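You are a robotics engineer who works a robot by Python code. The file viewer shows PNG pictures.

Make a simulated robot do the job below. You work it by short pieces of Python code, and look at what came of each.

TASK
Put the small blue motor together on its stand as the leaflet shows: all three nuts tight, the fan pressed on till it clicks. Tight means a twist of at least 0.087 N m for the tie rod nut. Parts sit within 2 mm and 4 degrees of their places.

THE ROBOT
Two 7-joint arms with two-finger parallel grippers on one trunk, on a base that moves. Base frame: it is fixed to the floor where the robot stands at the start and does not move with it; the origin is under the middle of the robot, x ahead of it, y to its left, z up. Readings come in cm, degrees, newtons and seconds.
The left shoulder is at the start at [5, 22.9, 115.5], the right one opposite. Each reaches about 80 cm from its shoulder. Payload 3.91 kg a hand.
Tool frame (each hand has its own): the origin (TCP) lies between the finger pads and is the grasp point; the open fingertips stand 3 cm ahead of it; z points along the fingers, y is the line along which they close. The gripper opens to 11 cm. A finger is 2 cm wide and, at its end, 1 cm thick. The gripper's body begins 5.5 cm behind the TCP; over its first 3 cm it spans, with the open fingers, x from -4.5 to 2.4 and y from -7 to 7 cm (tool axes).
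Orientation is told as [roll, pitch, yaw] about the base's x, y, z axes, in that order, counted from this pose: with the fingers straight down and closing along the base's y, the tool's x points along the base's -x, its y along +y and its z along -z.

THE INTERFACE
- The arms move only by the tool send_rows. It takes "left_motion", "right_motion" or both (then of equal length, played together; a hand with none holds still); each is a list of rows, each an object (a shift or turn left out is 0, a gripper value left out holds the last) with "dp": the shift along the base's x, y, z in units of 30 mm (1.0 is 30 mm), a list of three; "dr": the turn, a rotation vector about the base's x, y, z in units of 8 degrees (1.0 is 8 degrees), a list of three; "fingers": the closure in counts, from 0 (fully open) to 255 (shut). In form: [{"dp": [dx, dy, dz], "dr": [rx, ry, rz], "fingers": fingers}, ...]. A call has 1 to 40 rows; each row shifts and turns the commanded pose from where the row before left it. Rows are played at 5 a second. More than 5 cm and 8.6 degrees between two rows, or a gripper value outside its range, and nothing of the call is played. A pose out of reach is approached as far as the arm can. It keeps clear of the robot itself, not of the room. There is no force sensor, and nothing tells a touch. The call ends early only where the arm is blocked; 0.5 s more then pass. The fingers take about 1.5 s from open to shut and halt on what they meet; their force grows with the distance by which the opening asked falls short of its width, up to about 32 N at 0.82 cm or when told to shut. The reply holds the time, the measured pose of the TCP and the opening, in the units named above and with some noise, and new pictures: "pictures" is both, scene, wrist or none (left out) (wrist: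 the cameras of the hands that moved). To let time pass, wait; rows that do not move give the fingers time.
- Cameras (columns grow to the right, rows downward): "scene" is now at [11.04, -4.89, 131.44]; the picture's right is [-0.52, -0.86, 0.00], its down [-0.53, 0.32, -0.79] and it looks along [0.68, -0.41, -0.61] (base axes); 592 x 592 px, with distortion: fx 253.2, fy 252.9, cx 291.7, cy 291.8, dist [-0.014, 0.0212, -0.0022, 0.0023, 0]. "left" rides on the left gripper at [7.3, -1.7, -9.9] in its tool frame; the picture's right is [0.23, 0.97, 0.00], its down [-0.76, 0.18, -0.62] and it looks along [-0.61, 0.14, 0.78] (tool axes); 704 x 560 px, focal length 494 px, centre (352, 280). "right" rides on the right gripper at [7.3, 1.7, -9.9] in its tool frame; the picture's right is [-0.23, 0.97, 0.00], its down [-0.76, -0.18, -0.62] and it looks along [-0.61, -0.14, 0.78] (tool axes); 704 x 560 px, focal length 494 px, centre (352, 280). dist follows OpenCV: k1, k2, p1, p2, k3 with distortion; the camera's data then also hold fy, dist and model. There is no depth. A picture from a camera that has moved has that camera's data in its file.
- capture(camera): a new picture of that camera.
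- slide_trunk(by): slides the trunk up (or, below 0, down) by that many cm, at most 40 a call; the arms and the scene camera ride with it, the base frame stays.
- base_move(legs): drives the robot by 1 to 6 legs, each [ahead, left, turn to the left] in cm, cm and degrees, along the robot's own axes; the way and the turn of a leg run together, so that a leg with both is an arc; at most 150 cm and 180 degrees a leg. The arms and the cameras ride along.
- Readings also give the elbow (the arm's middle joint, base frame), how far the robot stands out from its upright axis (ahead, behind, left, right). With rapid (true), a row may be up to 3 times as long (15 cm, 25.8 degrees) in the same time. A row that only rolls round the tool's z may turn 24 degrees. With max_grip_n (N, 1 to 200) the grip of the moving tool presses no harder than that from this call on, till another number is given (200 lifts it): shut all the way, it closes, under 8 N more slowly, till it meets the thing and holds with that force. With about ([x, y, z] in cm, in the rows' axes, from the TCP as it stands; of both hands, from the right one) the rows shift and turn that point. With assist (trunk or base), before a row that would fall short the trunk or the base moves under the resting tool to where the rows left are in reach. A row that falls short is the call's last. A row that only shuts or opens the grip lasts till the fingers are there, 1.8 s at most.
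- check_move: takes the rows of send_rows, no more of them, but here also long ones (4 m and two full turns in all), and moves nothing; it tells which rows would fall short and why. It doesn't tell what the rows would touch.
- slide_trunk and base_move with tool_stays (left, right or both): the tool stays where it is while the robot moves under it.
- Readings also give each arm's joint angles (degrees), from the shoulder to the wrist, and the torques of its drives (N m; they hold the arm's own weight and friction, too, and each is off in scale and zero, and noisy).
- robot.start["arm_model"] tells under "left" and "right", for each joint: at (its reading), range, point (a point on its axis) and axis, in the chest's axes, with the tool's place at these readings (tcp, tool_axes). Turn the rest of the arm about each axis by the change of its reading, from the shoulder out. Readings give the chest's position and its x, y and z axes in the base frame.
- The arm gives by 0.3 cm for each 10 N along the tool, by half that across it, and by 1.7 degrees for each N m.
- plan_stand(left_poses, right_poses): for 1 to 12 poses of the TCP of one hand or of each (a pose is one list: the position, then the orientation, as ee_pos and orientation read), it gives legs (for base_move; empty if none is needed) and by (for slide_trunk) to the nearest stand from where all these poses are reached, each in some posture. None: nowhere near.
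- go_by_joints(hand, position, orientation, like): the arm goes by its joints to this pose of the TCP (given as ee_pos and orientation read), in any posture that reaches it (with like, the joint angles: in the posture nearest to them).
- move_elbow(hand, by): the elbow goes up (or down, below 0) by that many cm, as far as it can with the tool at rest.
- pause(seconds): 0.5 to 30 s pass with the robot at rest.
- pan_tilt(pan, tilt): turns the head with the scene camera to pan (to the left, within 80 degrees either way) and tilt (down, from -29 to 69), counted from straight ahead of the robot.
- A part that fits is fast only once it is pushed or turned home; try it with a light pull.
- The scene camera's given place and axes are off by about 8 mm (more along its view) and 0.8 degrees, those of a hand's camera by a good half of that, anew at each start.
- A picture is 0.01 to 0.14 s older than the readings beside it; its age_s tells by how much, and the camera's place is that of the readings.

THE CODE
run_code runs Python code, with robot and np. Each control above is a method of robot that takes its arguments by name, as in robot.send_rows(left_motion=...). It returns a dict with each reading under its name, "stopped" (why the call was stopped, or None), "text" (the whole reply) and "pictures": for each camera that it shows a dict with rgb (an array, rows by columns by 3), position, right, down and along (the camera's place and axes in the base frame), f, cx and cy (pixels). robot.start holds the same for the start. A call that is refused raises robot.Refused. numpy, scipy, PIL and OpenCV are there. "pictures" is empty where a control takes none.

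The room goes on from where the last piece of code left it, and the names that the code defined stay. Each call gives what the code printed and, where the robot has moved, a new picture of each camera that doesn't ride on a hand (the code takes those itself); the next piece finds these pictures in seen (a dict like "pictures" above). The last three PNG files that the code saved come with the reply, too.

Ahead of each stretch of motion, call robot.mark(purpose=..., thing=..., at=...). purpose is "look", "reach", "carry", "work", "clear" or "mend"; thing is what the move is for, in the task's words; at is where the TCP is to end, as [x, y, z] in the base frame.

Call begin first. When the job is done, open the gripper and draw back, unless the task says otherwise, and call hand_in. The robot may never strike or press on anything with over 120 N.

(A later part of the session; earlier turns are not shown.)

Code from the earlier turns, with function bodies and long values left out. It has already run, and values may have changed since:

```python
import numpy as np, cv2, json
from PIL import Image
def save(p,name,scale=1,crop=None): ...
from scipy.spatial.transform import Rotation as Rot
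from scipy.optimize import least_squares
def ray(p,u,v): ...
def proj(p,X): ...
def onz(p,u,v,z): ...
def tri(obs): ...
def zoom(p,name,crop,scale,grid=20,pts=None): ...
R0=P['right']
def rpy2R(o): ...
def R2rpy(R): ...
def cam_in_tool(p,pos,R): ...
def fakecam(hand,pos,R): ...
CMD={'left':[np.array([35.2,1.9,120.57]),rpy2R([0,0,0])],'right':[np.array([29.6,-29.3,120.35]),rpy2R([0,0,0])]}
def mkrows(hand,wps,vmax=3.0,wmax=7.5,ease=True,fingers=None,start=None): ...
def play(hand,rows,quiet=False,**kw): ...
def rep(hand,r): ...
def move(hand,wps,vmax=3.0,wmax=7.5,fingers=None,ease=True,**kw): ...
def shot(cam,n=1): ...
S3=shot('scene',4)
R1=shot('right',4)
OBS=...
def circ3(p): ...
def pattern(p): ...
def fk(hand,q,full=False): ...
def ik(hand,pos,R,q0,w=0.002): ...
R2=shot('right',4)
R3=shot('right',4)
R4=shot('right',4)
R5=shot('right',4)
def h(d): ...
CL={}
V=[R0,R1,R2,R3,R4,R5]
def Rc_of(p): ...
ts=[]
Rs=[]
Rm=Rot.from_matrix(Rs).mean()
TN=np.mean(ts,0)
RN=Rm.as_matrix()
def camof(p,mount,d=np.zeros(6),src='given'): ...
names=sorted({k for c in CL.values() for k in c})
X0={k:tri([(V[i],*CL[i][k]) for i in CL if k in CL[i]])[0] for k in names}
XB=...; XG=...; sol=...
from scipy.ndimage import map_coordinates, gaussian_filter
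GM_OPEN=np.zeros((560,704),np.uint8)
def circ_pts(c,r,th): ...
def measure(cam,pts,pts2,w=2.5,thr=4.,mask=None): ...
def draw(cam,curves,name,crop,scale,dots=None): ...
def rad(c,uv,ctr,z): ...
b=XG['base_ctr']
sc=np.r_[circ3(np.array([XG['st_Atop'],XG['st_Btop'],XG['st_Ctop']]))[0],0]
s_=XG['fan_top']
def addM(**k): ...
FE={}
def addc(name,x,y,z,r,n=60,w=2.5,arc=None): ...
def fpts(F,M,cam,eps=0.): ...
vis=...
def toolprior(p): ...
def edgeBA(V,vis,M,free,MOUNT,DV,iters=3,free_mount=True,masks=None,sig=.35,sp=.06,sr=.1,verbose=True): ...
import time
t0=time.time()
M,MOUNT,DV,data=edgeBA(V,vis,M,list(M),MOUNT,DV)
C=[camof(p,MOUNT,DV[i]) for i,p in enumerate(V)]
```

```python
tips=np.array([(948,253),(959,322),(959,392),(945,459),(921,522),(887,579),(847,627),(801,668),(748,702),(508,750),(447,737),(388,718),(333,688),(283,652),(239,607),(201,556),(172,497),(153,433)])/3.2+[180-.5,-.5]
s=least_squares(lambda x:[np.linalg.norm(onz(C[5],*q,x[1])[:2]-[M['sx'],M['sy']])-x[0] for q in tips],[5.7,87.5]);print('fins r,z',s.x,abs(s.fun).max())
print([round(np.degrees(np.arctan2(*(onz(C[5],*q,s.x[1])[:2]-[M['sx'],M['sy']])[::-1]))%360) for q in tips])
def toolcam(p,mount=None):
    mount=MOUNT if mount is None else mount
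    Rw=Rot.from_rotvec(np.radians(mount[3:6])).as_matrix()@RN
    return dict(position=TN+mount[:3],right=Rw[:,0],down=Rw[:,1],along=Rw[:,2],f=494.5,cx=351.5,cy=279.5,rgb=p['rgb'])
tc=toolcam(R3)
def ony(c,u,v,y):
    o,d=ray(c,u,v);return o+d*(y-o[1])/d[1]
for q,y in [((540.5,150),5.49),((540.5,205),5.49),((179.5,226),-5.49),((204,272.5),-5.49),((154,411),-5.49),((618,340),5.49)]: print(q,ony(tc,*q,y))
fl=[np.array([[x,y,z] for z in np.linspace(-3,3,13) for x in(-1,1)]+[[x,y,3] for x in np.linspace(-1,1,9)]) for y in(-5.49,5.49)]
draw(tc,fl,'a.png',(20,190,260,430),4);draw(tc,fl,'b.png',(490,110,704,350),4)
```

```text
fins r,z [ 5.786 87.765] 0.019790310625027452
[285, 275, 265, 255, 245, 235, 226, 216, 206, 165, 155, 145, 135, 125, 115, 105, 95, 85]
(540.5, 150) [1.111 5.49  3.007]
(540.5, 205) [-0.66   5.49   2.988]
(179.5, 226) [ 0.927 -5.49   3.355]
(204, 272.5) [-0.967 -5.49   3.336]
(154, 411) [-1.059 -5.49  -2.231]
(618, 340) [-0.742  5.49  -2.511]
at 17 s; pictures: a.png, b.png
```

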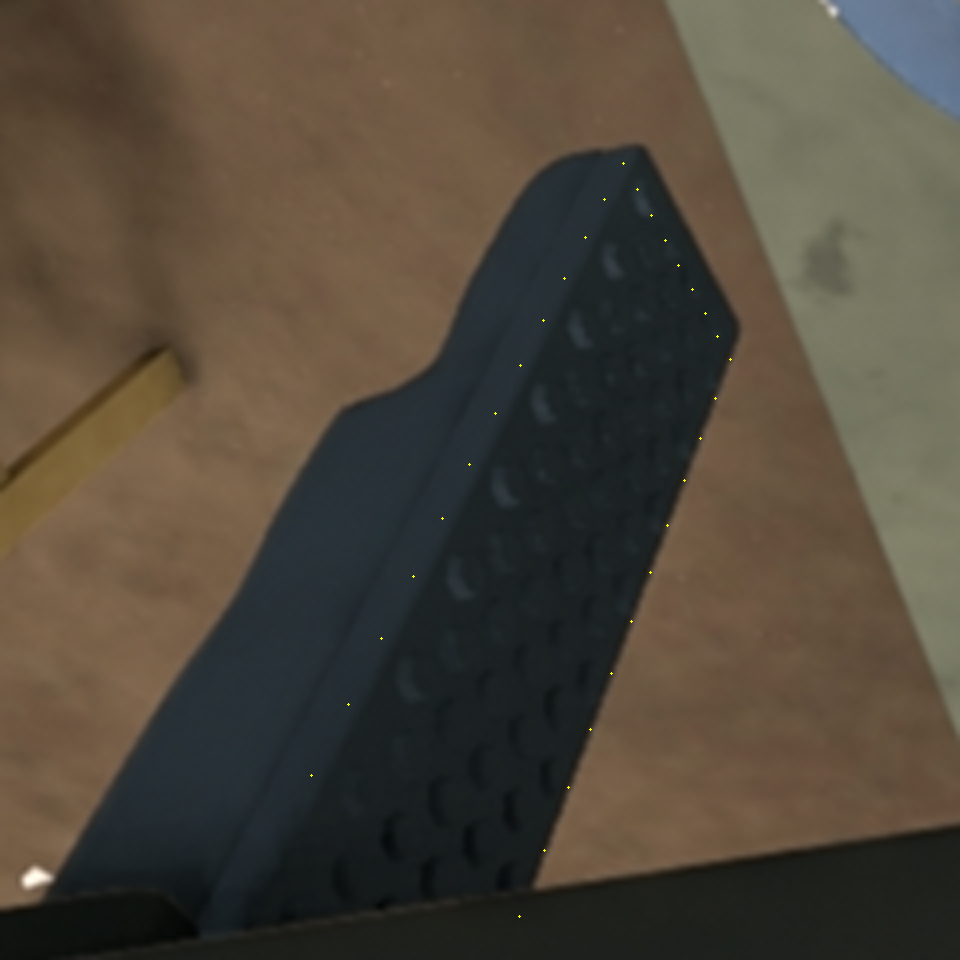

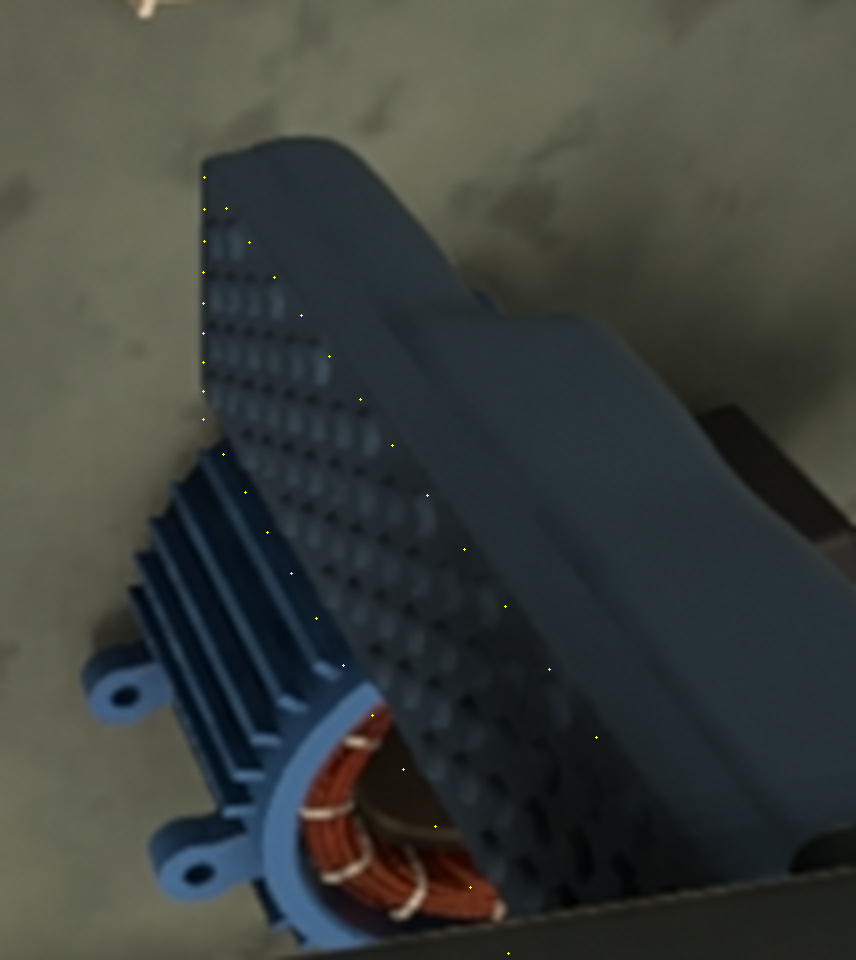

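```python
cor=np.array([(540.6,149.7),(540.4,205.5),(179.8,225.7),(204.3,272.3)])
def f(x):
    m=MOUNT.copy();m[:3]=x[:3];c=toolcam(R3,m);w=x[3]
    return (proj(c,[[w,5.49,3],[-w,5.49,3],[w,-5.49,3],[-w,-5.49,3]])-cor).ravel()
s=least_squares(f,np.r_[MOUNT[:3],.92]);print(s.x,s.fun)
dz=s.x[2]-MOUNT[2]
MOUNT[:3]=[(s.x[0]+MOUNT[0])/2,s.x[1],s.x[2]]
for k in M:
    if k.endswith('_z') or k.startswith('lug_z'): M[k]-=dz
for k in 'ABC': FE['rod'+k]['z']=(85.7,96.2)
FE['lugtA']['arc']='far';FE['lugtB']['arc']='far'
for k in 'ABC': addc('lugo'+k,'lug'+k+'x','lug'+k+'y','lug_zt','lug_ro',14,1.8,'far')
vis[5]+=['lugoA','lugoB','lugoC'];vis[4]+=['lugoB'];vis[1]+=['lugoA','lugoB']
M,MOUNT,DV,data=edgeBA(V,vis,M,list(M),MOUNT,DV,free_mount=False,iters=2)
print(DV);print({k:round(float(v),3) for k,v in M.items()})
for pre,ks in (('rod','ABC'),('lug','ABC'),('hl','213')): pattern(np.array([[M[pre+k+'x'],M[pre+k+'y']] for k in ks]))
C=[camof(p,MOUNT,DV[i]) for i,p in enumerate(V)]
for c,p in zip(C,V): print('true-cmd',c['tool'][0]-p['cmd'][0],np.degrees(Rot.from_matrix(c['tool'][1]@p['cmd'][1].T).as_rotvec()))
```

```text
[ 0.535 -0.147 -0.239  0.932] [ 0.067  0.014  0.052  0.625 -0.044  0.006 -0.091 -0.714]
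it 0 n 3309 med 0.131 mount [ 0.566 -0.147 -0.239 -0.055 -0.169  0.122]
it 1 n 3353 med 0.132 mount [ 0.566 -0.147 -0.239 -0.055 -0.169  0.122]
[[-0.049  0.025  0.017  0.023  0.041  0.09 ]
 [ 0.023  0.032 -0.005  0.065  0.097  0.048]
 [-0.009 -0.029 -0.071  0.053  0.039 -0.089]
 [ 0.099 -0.055 -0.022 -0.042  0.049  0.079]
 [ 0.035 -0.124  0.036 -0.03   0.104  0.062]
 [-0.018  0.044  0.044 -0.013  0.105  0.003]]
{'bx': 55.576, 'by': -30.845, 'boss_z': 86.168, 'boss_ro': 2.099, 'boss_ri': 1.495, 'ring_z': 86.759, 'ring_ro': 4.356, 'ring_ri': 3.963, 'fl_z': 85.043, 'fl_r': 7.3, 'rod_r': 0.263, 'rod_z': 96.73, 'rodAx': 54.445, 'rodAy': -24.574, 'rodBx': 51.492, 'rodBy': -35.742, 'rodCx': 61.733, 'rodCy': -32.466, 'sx': 73.423, 'sy': -51.568, 'rim_z': 88.709, 'rim_ro': 5.179, 'rim_ri': 4.54, 'lug_zt': 87.765, 'lug_zb': 81.774, 'lug_ro': 0.808, 'lug_ri': 0.31, 'lugAx': 76.611, 'lugAy': -57.094, 'lugBx': 75.549, 'lugBy': -45.568, 'lugCx': 67.059, 'lugCy': -52.145, 'hx': 53.875, 'hy': -49.908, 'hb_z': 83.136, 'hb_ro': 1.827, 'hb_ri': 0.627, 'hl_z': 80.98, 'hl_ri': 0.306, 'hl_ro': 0.82, 'hl1x': 48.99, 'hl1y': -45.833, 'hl2x': 59.66, 'hl2y': -47.195, 'hl3x': 52.257, 'hl3y': -56.078, 'fx': 73.008, 'fy': -32.29, 'fh_z': 82.463, 'fh_r': 1.052, 'fd_z': 79.975, 'fd_r': 4.59}
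ctr [ 55.57  -30.846] r 6.371969397696741 ang [100.17  230.205 345.274] gaps [130.035 115.069 114.896]
ctr [ 73.412 -51.577] r 6.377757255154321 ang [300.108  70.424 185.111] gaps [130.316 114.687 114.997]
ctr [ 53.891 -49.914] r 6.3773333757026816 ang [ 25.232 140.217 255.151] gaps [114.985 114.934 130.081]
true-cmd [-0.02   0.014 -0.001] [0.113 0.006 0.034]
true-cmd [ 0.028  0.064 -0.033] [0.118 0.053 0.02 ]
true-cmd [0.007 0.05  0.022] [ 0.106  0.058 -0.232]
true-cmd [0.028 0.08  0.041] [-0.151  0.235  0.165]
true-cmd [-0.022 -0.075  0.03 ] [0.052 0.145 0.072]
true-cmd [-0.102 -0.027 -0.059] [-0.068 -0.069  0.133]
at 17 s; pictures: none, as the robot has not moved
```

```python
robot.mark(purpose="reach", thing="stator housing", at=[73.45,-51.55,91.1])
move('right',[([73.47,-51.54,92.6],rpy2R([0,0,-174.8]))],vmax=2.5)
R6=shot('right',4)
def localize(p,feats,M=None,mask=GM_OPEN,d0=None,iters=4,sp=.08,sr=.12,w=None,verbose=True):
    M=globals()['M'] if M is None else M
    pri=toolprior(p);d=pri.copy() if d0 is None else d0.copy()
    for it in range(iters):
        c=camof(p,MOUNT,d);data=[]
        for nm in feats:
            F=FE[nm];q,n,ok=measure(c,fpts(F,M,c),fpts(F,M,c,.01),(w if (w and it<2) else F['w']),mask=mask)
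            if ok.any(): data.append((nm,q[ok],n[ok],ok))
        sig=1.5 if it==0 else .35
        def res(x):
            c=camof(p,MOUNT,x)
            return np.concatenate([((np.atleast_2d(proj(c,fpts(FE[nm],M,c)[ok]))-q)*n).sum(1) for nm,q,n,ok in data])
        def f(x):
            r=res(x)/sig;return np.r_[.6*np.sign(r)*np.sqrt(np.log1p(r*r)),(x[:3]-pri[:3])/sp,(x[3:]-pri[3:])/sr]
        d=least_squares(f,d,x_scale=.1).x
    c=camof(p,MOUNT,d);c['d']=d
    if verbose: print('loc n',len(res(d)),'med',np.median(abs(res(d))).round(3),'tool',c['tool'][0],R2rpy(c['tool'][1]),'true-cmd',c['tool'][0]-p['cmd'][0])
    return c
st_feats=['rim_o','lugtA','lugtB','lugtC','lugoA','lugoB','lugoC']
c=localize(R6,st_feats,w=5)
tp,tR=c['tool']
fing=[tp+np.array([[x,y,3] for x in np.linspace(-1,1,9)])@tR.T for y in (-5.49,5.49)]
draw(c,[fpts(FE[n],M,c) for n in st_feats]+fing,'a.png',(0,0,704,440),2)
```

```text
t 18.6 cmd [ 73.47 -51.54  92.6 ] [   0.     0.  -174.8] | meas [73.42, -51.59, 92.44] [0.2, 0.1, -175.1] open 10.98 
   q [87.7, 33.3, -94.6, 43.9, -87.2, 84.4, -8.9] tau [15.83, 0.62, 4.52, 0.07, -0.06, -0.07, 0.05] elb [43.51, -47.29, 114.29] chest [22.28, -2.63, 115.41]
loc n 24 med 1.122 tool [ 73.477 -51.473  92.575] [   0.084    0.055 -174.869] true-cmd [ 0.007  0.067 -0.025]
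at 19 s; pictures: scene, a.png
```

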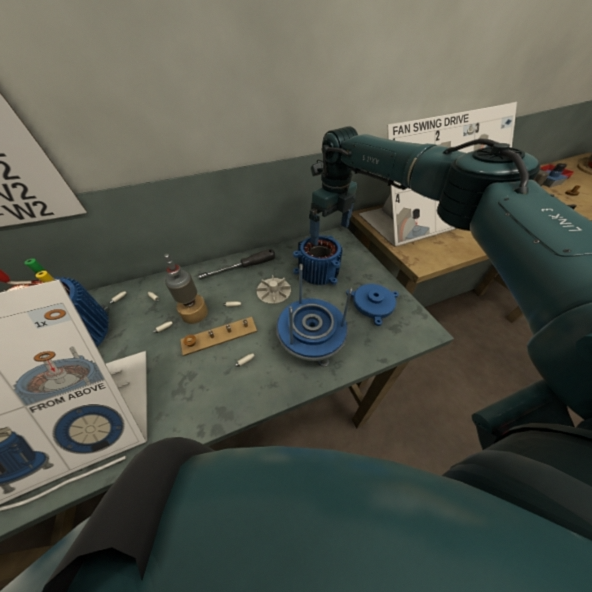

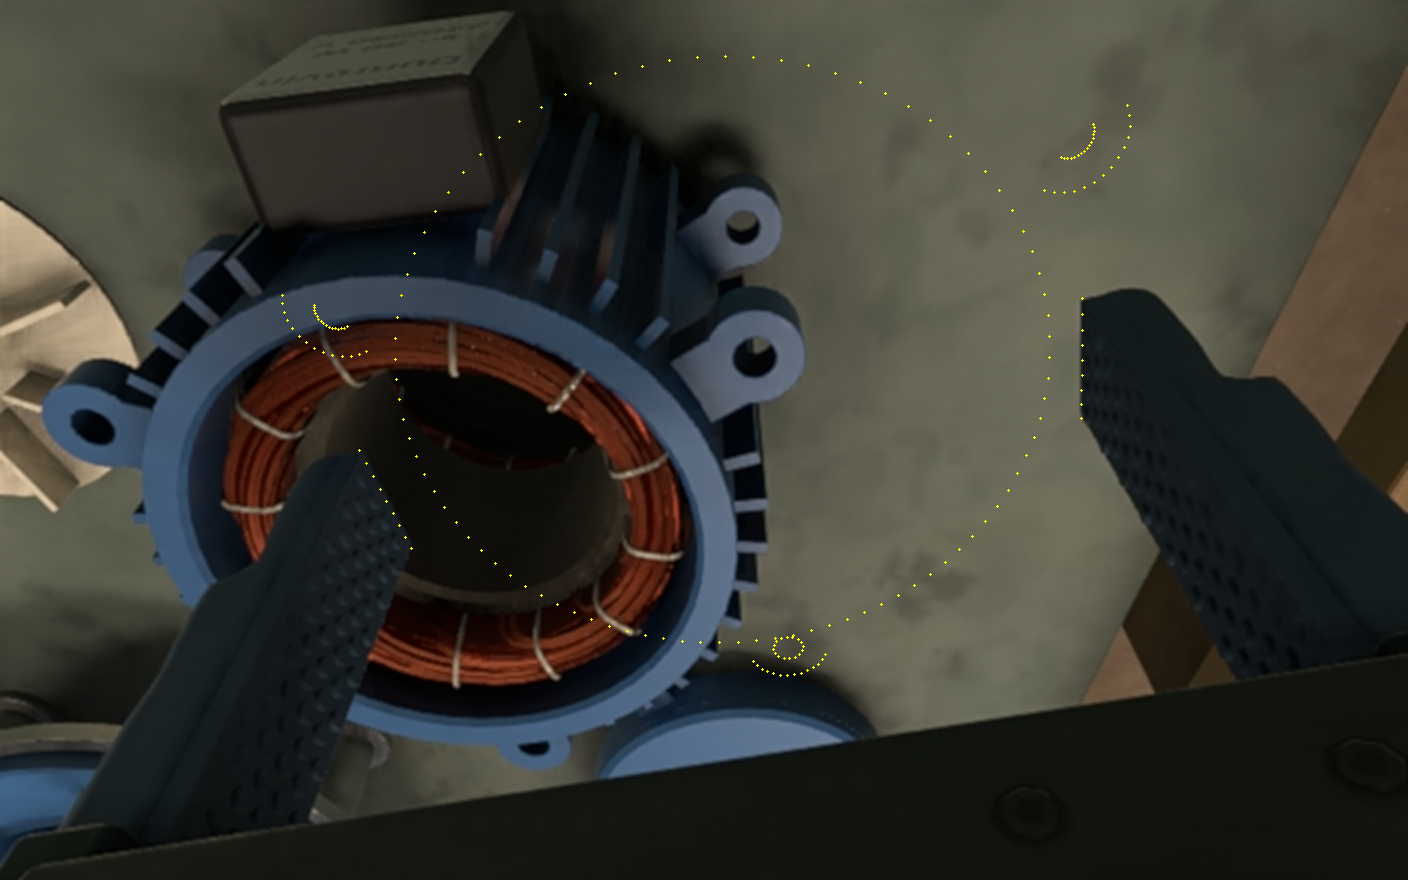

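```python
c=camof(R6,MOUNT,toolprior(R6))
lg=np.array([onz(c,q[0]/2-.25,q[1]/2-.25,M['lug_zt']) for q in [(755,357),(93,427),(534,748)]])
pattern(lg);print(onz(c,742/2-.25,226/2-.25,M['lug_zb']),lg)
S4=shot('scene',4)
d=cv2.absdiff(S4['rgb'],S3['rgb'])
im=np.vstack([np.hstack([x[200:400,140:420] for x in (S3['rgb'],S4['rgb'])])])
save(im,'a.png',2.5)
R6b=shot('right',2);print(np.abs(R6b['rgb'].astype(int)-R6['rgb']).mean(),np.abs(R6b['rgb'].astype(int)-R6['rgb']).max())
```

```text
ctr [ 71.203 -46.403] r 6.398508081337551 ang [294.015  62.94  178.266] gaps [128.925 115.327 115.749]
[ 73.823 -52.225  81.774] [[ 73.807 -52.248  87.765]
 [ 74.114 -40.705  87.765]
 [ 64.808 -46.21   87.765]]
1.547558170995671 7
at 19 s; pictures: a.png
```

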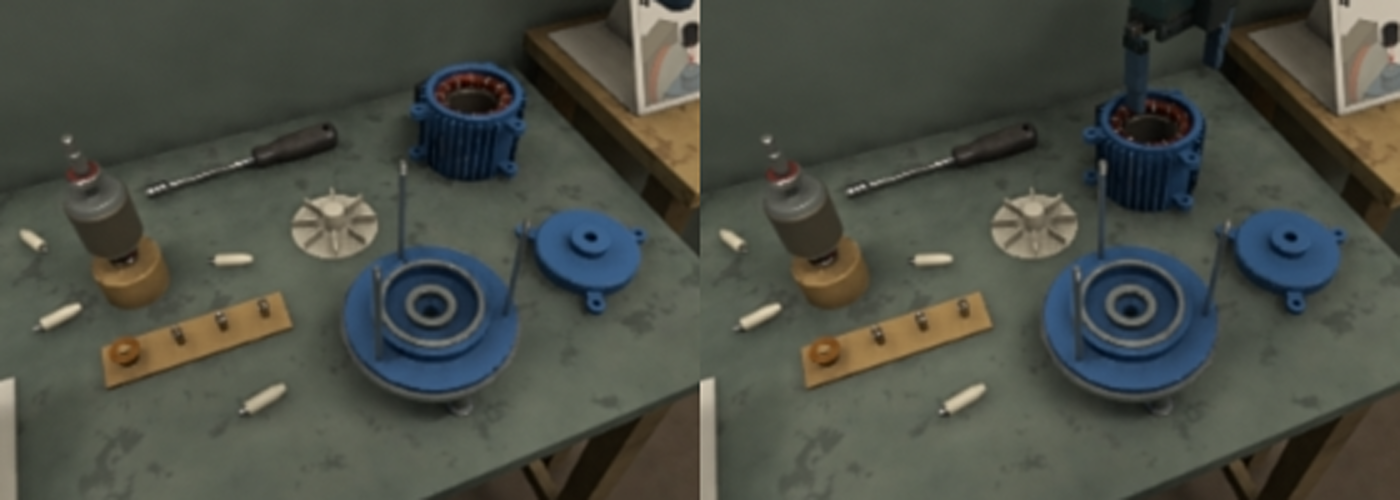

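```python
# rigid object fit: features given in the object's frame
def cf(x,y,z,r,n=40,w=2.5,arc=None): return dict(kind='c',k=(x,y,z,r),n=n,w=w,arc=arc)
def vf(x,y,r,z0,z1,n=24,w=2.): return dict(kind='v',k=(x,y,r),z=(z0,z1),n=n,w=w)
def camin(cam,pose):
    """camera expressed in the frame of an object with pose [x,y,z,rx,ry,yaw]"""
    R=Rot.from_rotvec(np.radians([pose[3],pose[4],0])).as_matrix()@Rot.from_euler('z',pose[5],degrees=True).as_matrix()
    q=dict(cam);q['position']=R.T@(cam['position']-pose[:3])
    for k in('right','down','along'): q[k]=R.T@cam[k]
    return q
def fitobj(cam,feats,pose0,sig,mask=GM_OPEN,iters=5,w=None,verbose=True,thr=4.):
    if 'f32' not in cam: cam['f32']=cam['rgb'].astype(np.float32)
    pose0=np.array(pose0,float);pose=pose0.copy();sig=np.array(sig,float)
    for it in range(iters):
        c=camin(cam,pose);data=[]
        for F in feats:
            q,n,ok=measure(c,fpts(F,{},c),fpts(F,{},c,.01),(w if (w and it<2) else F['w']),mask=mask,thr=thr)
            if ok.any(): data.append((F,q[ok],n[ok],ok))
        sg=1.5 if it<2 else .35
        def res(x):
            c=camin(cam,x)
            return np.concatenate([((np.atleast_2d(proj(c,fpts(F,{},c)[ok]))-q)*n).sum(1) for F,q,n,ok in data])
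        def f(x):
            r=res(x)/sg;return np.r_[.6*np.sign(r)*np.sqrt(np.log1p(r*r)),(x-pose0)/sig]
        s=least_squares(f,pose,x_scale=np.minimum(sig,.1));pose=s.x
    if verbose: print('fit n',len(res(pose)),'med',np.median(abs(res(pose))).round(3),'pose',pose,'sd',np.sqrt(np.diag(np.linalg.inv(s.jac.T@s.jac))))
    return pose
def drawobj(cam,items,name,crop=(0,0,704,440),scale=2):
    cur=[]
    for it in items:
        feats,pose=it[:2];col=it[2] if len(it)>2 else (255,255,0)
        pose=np.array(pose,float);c=camin(cam,pose)
        R=Rot.from_rotvec(np.radians([pose[3],pose[4],0])).as_matrix()@Rot.from_euler('z',pose[5],degrees=True).as_matrix()
        for F in feats: cur.append((fpts(F,{},c)@R.T+pose[:3],col))
    draw(cam,cur,name,crop,scale)
PR=6.376
LUG={k:PR*np.array([np.cos(np.radians(a)),np.sin(np.radians(a))]) for k,a in dict(A=-65,B=65,C=180).items()}   # x toward the terminal box
ZT,ZB=M['lug_zt']-M['rim_z'],M['lug_zb']-M['rim_z']
ST=[cf(0,0,0,M['rim_ro'],120)]
for k in 'ABC': ST+=[cf(*LUG[k],ZT,.335,14,1.8,'far'),cf(*LUG[k],ZT,.808,14,1.8,'far')]
STb=[cf(*LUG['A'],ZB,.335,14,1.8,'far'),cf(*LUG['A'],ZB,.808,14,1.8,'far')]
ps=fitobj(c,ST+STb,[71.2,-46.4,M['rim_z'],0,0,-1.7],[1,1,.1,.1,.1,5],w=4)
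robot.mark(purpose="mend", thing="stator housing", at=[ps[0],ps[1],91.1])
yaw=ps[5]-180
move('right',[([73.0,-50.5,93.2],rpy2R([0,0,-176.5])),([ps[0],ps[1],93.2],rpy2R([0,0,yaw])),([ps[0],ps[1],92.4],None)],vmax=2)
R7=shot('right',4);c=camof(R7,MOUNT,toolprior(R7))
ps=fitobj(c,ST+STb,ps,[1,1,.1,.1,.1,5],w=4);print(c['tool'][0],R2rpy(c['tool'][1]))
drawobj(c,[(ST+STb,ps)],'a.png')
```

```text
fit n 206 med 0.219 pose [ 71.24  -46.38   88.714  -0.048  -0.011  -1.601] sd [0.005 0.004 0.008 0.057 0.046 0.051]
t 20.1 cmd [ 71.24 -46.38  92.4 ] [  0.      0.    178.399] | meas [71.14, -46.37, 92.33] [0.3, 0.1, 178.7] open 10.98 
   q [90.1, 39.0, -98.3, 63.9, -86.5, 82.6, 11.6] tau [14.4, -0.41, 5.91, -0.56, -0.01, -0.15, -0.03] elb [41.78, -49.93, 115.13] chest [22.3, -2.68, 115.2]
fit n 49 med 0.968 pose [ 71.141 -46.4    88.763  -0.042  -0.012  -0.824] sd [0.012 0.011 0.02  0.097 0.099 0.205]
[ 71.211 -46.396  92.352] [  0.172  -0.014 178.635]
at 20 s; pictures: scene, a.png
```

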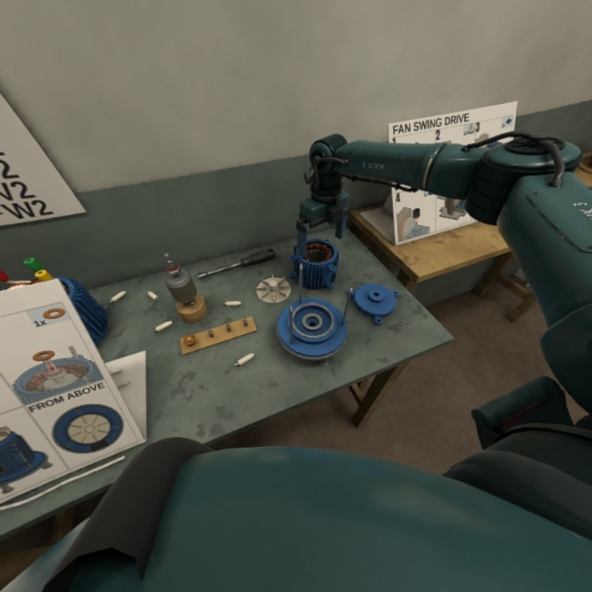

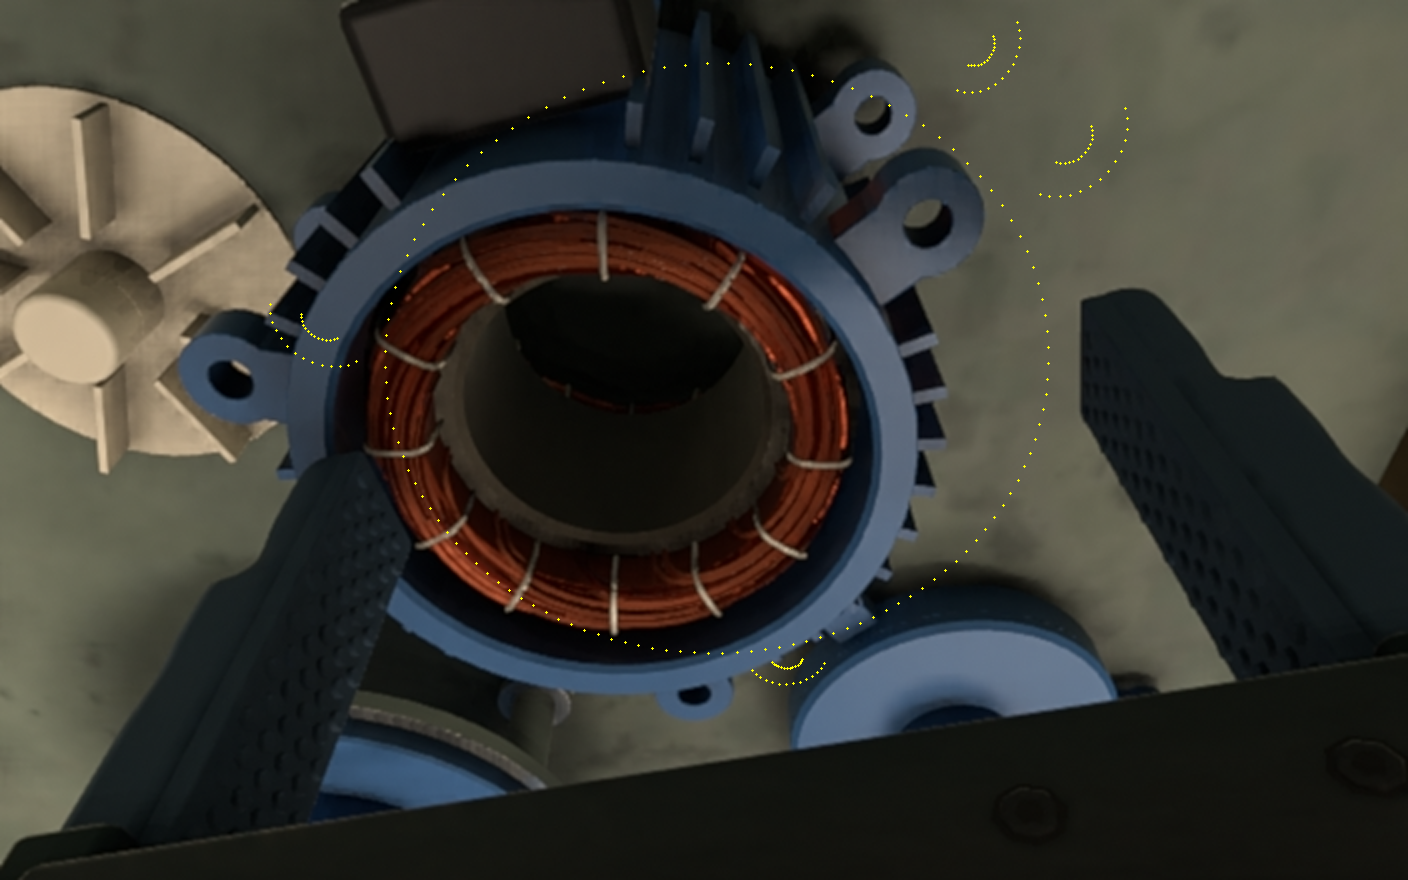

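```python
lg=np.array([onz(c,q[0]/2-.25,q[1]/2-.25,M['lug_zt']) for q in [(928,222),(231,378),(694,695)]])
cc,_,aa=pattern(lg)
ps=fitobj(c,ST+STb,[cc[0],cc[1],M['rim_z'],0,0,aa[2]-180],[1,1,.1,.1,.1,5],w=4)
r=robot.pause(seconds=1.0);rep('right',r)
R8=shot('right',4);c=camof(R8,MOUNT,toolprior(R8))
ps=fitobj(c,ST+STb,ps,[1,1,.1,.1,.1,5],w=4);print(c['tool'][0],R2rpy(c['tool'][1]))
drawobj(c,[(ST+STb,ps)],'a.png')
```

```text
ctr [ 70.462 -44.342] r 6.368909347019564 ang [293.909  62.917 178.241] gaps [129.008 115.324 115.668]
fit n 206 med 0.179 pose [ 70.442 -44.312  88.689   0.025  -0.058  -1.678] sd [0.004 0.003 0.007 0.057 0.047 0.046]
t 21.1 cmd [ 71.24 -46.38  92.4 ] [  0.      0.    178.399] | meas [71.15, -46.37, 92.32] [0.3, 0.0, 178.7] open 10.98 
   q [90.1, 39.0, -98.2, 63.8, -86.5, 82.7, 11.5] tau [14.83, 0.08, 5.82, -0.31, -0.02, -0.04, 0.03] elb [41.78, -49.93, 115.13] chest [22.31, -2.69, 115.2]
fit n 205 med 0.217 pose [ 70.444 -44.308  88.702   0.007  -0.076  -1.688] sd [0.004 0.004 0.007 0.059 0.048 0.048]
[ 71.214 -46.395  92.349] [  0.149  -0.027 178.659]
at 21 s; pictures: scene, a.png
```

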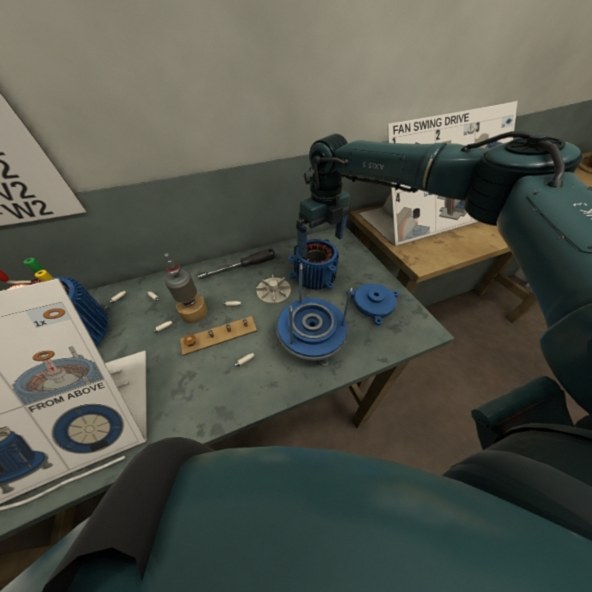

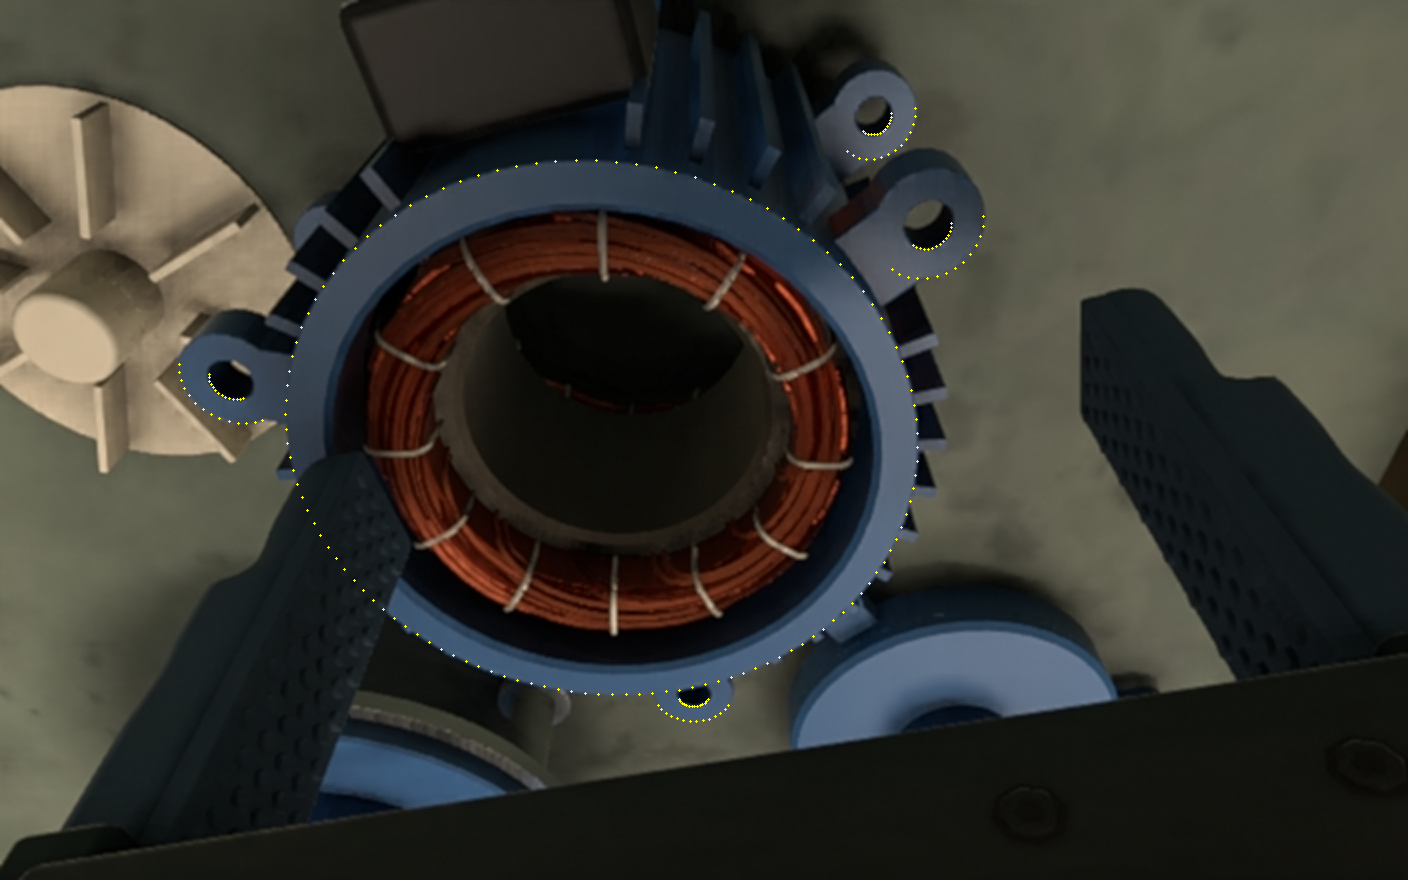

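```python
robot.mark(purpose="reach", thing="stator housing", at=[ps[0],ps[1],91.1])
off=c['tool'][0]-CMD['right'][0];print(off)
move('right',[([ps[0]-off[0],ps[1]-off[1],92.4],rpy2R([0,0,ps[5]-180-.15])),(np.array([ps[0]-off[0],ps[1]-off[1],92.1]),None)],vmax=1.2)
R9=shot('right',4);c=camof(R9,MOUNT,toolprior(R9))
ps=fitobj(c,ST+STb,ps,[1,1,.1,.1,.1,5],w=4);print(c['tool'][0],R2rpy(c['tool'][1]))
def intool(c,pose):
    tp,tR=c['tool'];R=Rot.from_rotvec(np.radians([pose[3],pose[4],0])).as_matrix()@Rot.from_euler('z',pose[5],degrees=True).as_matrix()
    return tR.T@(np.array(pose[:3])-tp),tR.T@R
a,b=intool(c,ps);print(a,np.degrees(Rot.from_matrix(b@np.diag([1,-1,-1.])).as_rotvec()))
drawobj(c,[(ST+STb,ps)],'a.png')
```

```text
[-0.026 -0.016 -0.051]
t 22.2 cmd [ 70.469 -44.293  92.1  ] [  0.      0.    178.162] | meas [70.45, -44.29, 91.95] [0.2, 0.0, 178.2] open 10.98 
   q [90.0, 39.8, -98.4, 69.3, -87.2, 82.1, 16.8] tau [14.19, -0.36, 6.16, -0.58, 0.04, -0.02, -0.05] elb [41.21, -49.99, 115.07] chest [22.3, -2.69, 115.2]
fit n 221 med 0.203 pose [ 70.369 -44.327  88.765   0.006  -0.073  -1.584] sd [0.003 0.003 0.006 0.055 0.046 0.042]
[ 70.412 -44.26   92.059] [  0.172  -0.031 178.206]
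[-0.039  0.058  3.294] [ 0.18   0.105 -0.21 ]
at 22 s; pictures: scene, a.png
```

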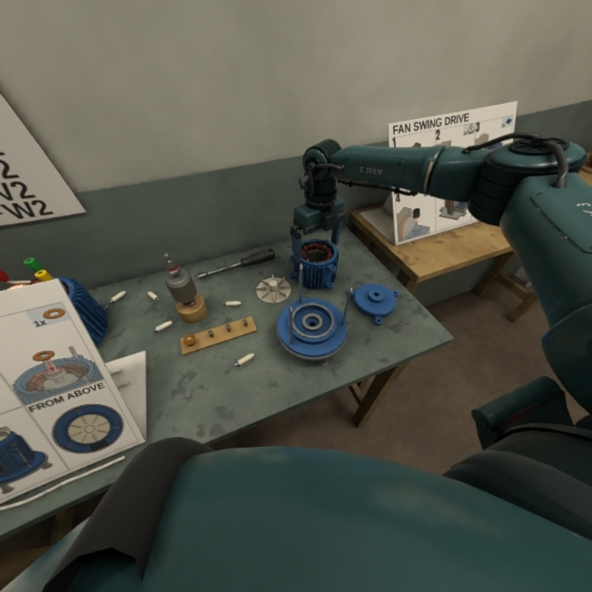

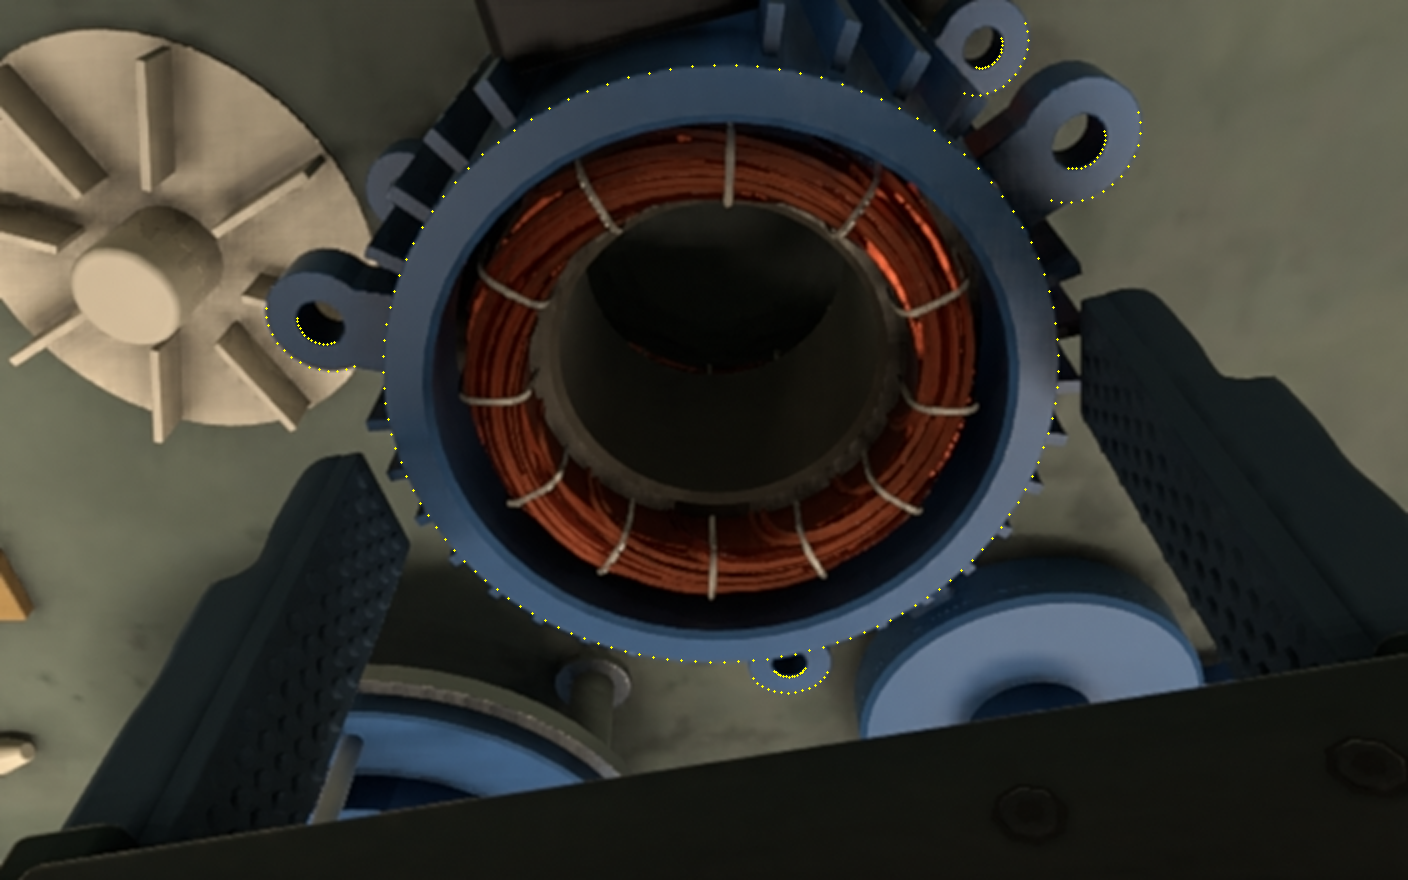

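```python
p=CMD['right'][0].copy()
move('right',[(p+[-.04,-.04,-.91],None)],vmax=.5)
r=play('right',[{'fingers':255}])
tau0=np.array(r['right_joint torques'])
R10=shot('right',3);c=camof(R10,MOUNT,toolprior(R10))
ps=fitobj(c,ST+STb,ps,[1,1,.1,.1,.1,5],w=4);a,b=intool(c,ps);print(a,np.degrees(Rot.from_matrix(b@np.diag([1,-1,-1.])).as_rotvec()))
drawobj(c,[(ST+STb,ps)],'a.png')
if r['right_opening']>9.9:
    robot.mark(purpose="carry", thing="stator housing", at=[55.57,-30.85,97.3])
    move('right',[(CMD['right'][0]+[0,0,1.5],None)],vmax=.7)
    R11=shot('right',3);c=camof(R11,MOUNT,toolprior(R11))
    ps2=ps.copy();ps2[:3]=c['tool'][0]+c['tool'][1]@a
    ps2=fitobj(c,ST+STb,ps2,[1,1,1,2,2,5],w=4);a,b=intool(c,ps2);print(a,np.degrees(Rot.from_matrix(b@np.diag([1,-1,-1.])).as_rotvec()))
    drawobj(c,[(ST+STb,ps2)],'b.png')
```

```text
t 22.9 cmd [ 70.429 -44.333  91.19 ] [  0.      0.    178.162] | meas [70.44, -44.35, 91.45] [0.0, 0.1, 178.2] open 10.98 
   q [89.3, 39.8, -98.4, 69.1, -87.4, 81.4, 16.6] tau [11.04, 0.59, 4.41, 0.07, -0.21, -0.15, 0.0] elb [41.12, -50.26, 114.9] chest [22.27, -2.65, 115.21]
t 23.9 cmd [ 70.429 -44.333  91.19 ] [  0.      0.    178.162] | meas [70.35, -44.37, 91.42] [0.0, 0.2, 178.2] open 10.34 
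   q [89.2, 39.9, -98.4, 69.1, -87.4, 81.3, 16.5] tau [11.7, -0.39, 4.52, 0.01, 0.03, -0.32, 0.05] elb [41.0, -50.08, 114.94] chest [22.26, -2.66, 115.2]
fit n 218 med 0.207 pose [ 70.411 -44.276  88.596  -0.044  -0.078  -1.762] sd [0.003 0.003 0.005 0.054 0.044 0.043]
[-0.021 -0.03   2.704] [-0.028 -0.08  -0.097]
t 25.3 cmd [ 70.429 -44.333  92.69 ] [  0.      0.    178.162] | meas [70.68, -44.48, 92.58] [-0.1, -0.1, 178.3] open 10.34 
   q [90.5, 39.8, -97.9, 69.0, -86.9, 83.1, 16.4] tau [21.38, -0.09, 10.48, -0.43, 0.18, -0.05, -0.03] elb [41.18, -49.89, 115.26] chest [22.41, -2.77, 115.29]
fit n 218 med 0.221 pose [ 70.519 -44.365  89.824   0.046   3.23   -1.783] sd [0.003 0.004 0.006 0.072 0.054 0.046]
[ 0.002 -0.028  2.762] [ 0.005 -3.156 -0.079]
at 25 s; pictures: scene, a.png, b.png
```

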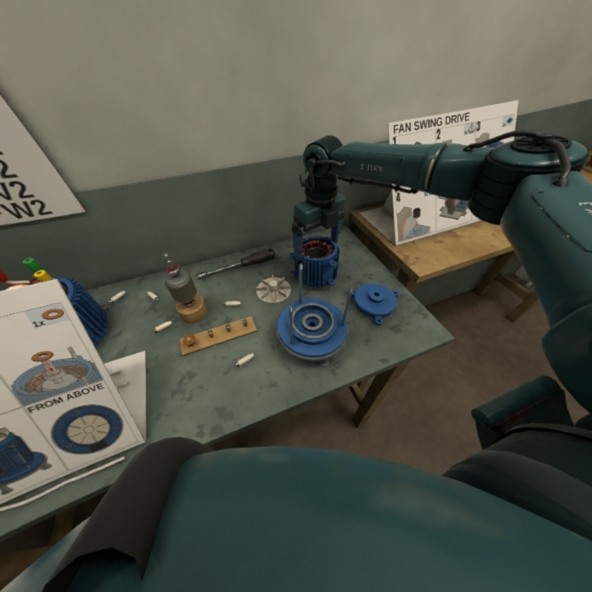

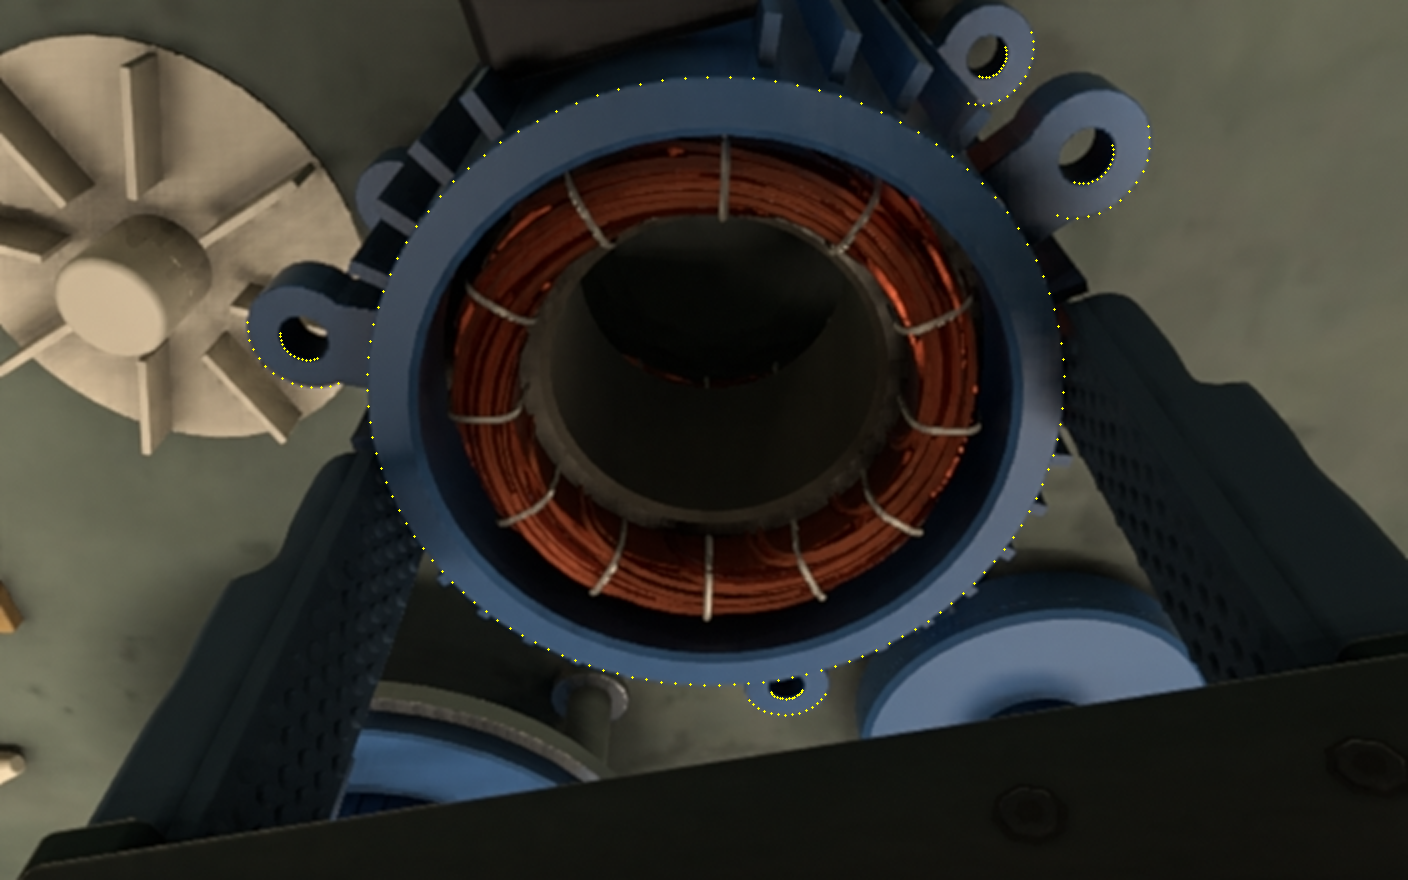

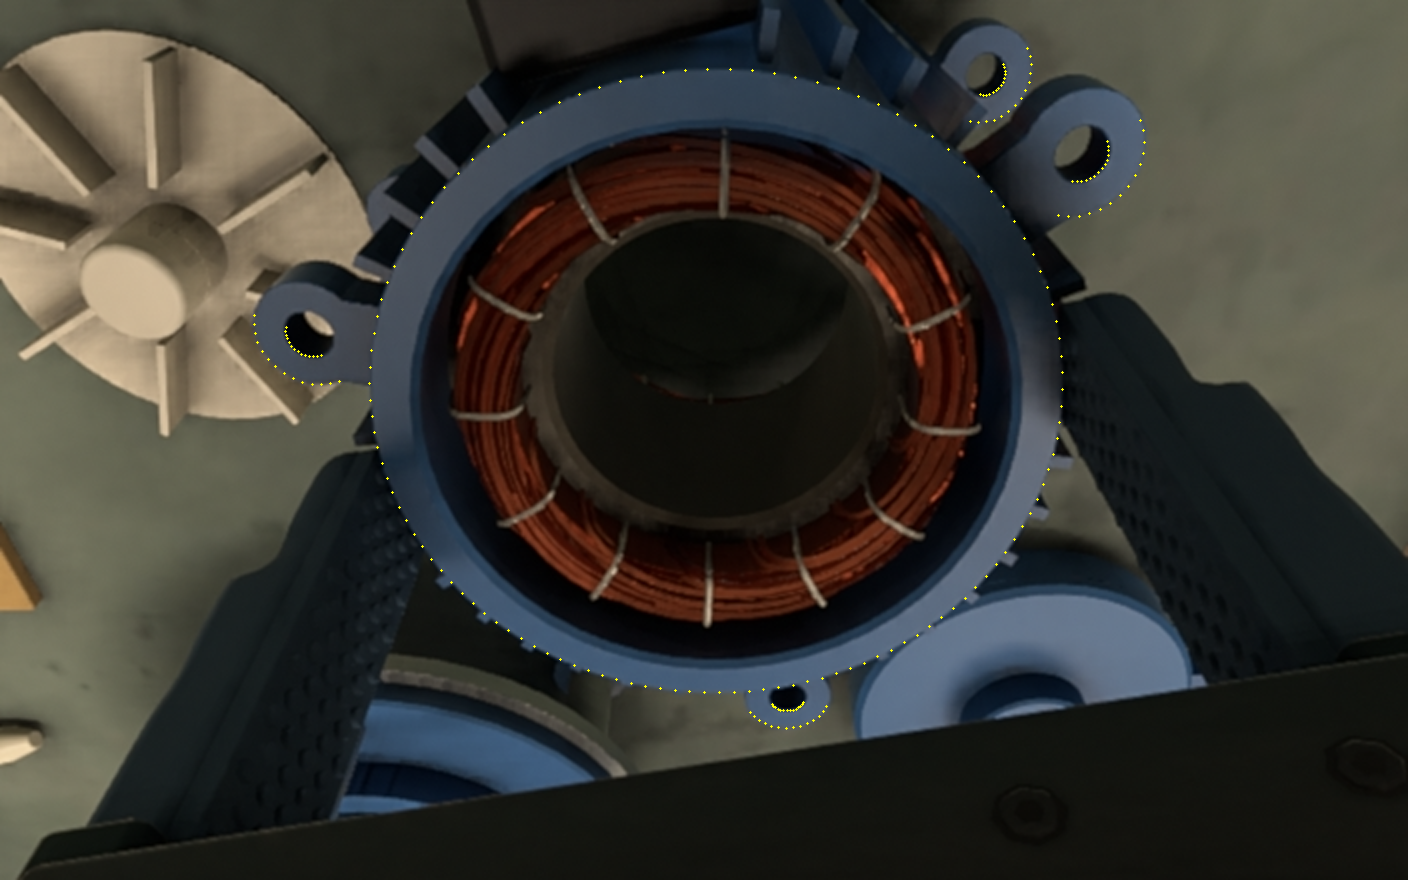

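```python
def held(p,feats,a,b,sig=(.3,.3,.3,2,2,2),mask=None,w=4,verbose=False):
    """refit a held object; a,b = its last place in the tool frame"""
    c=camof(p,MOUNT,toolprior(p));tp,tR=c['tool']
    R=tR@b;zax=R[:,2];tl=Rot.align_vectors([zax],[[0,0,1]])[0];yaw=np.degrees((tl.inv()*Rot.from_matrix(R)).as_rotvec()[2])
    pose=np.r_[tp+tR@a,np.degrees(tl.as_rotvec())[:2],yaw]
    pose=fitobj(c,feats,pose,sig,w=w,mask=mask,verbose=verbose);a,b=intool(c,pose)
    return a,b,pose,c
GM_ST=GM_OPEN.copy();cv2.fillPoly(GM_ST,[np.array([(150,222),(195,218),(218,272),(170,412),(100,400)],np.int32),np.array([(524,148),(570,140),(620,345),(600,345),(524,212)],np.int32)],1)
for i in range(2):
    r=robot.pause(seconds=1.0)
    p=shot('right',3);a,b,ps2,c=held(p,ST+STb,a,b,mask=GM_ST)
    print(r['time'],r['right_opening'],a,np.degrees(Rot.from_matrix(b@np.diag([1,-1,-1.])).as_rotvec()),r['right_joint torques'])
```

```text
26.3 10.34 [ 0.005 -0.027  2.759] [ 0.038 -3.203 -0.072] [22.65, -0.27, 11.17, -0.67, -0.02, -0.11, 0.03]
27.3 10.34 [ 0.005 -0.027  2.759] [ 0.033 -3.207 -0.076] [22.82, -0.14, 11.21, -0.64, -0.02, -0.08, 0.04]
at 27 s; pictures: scene
```

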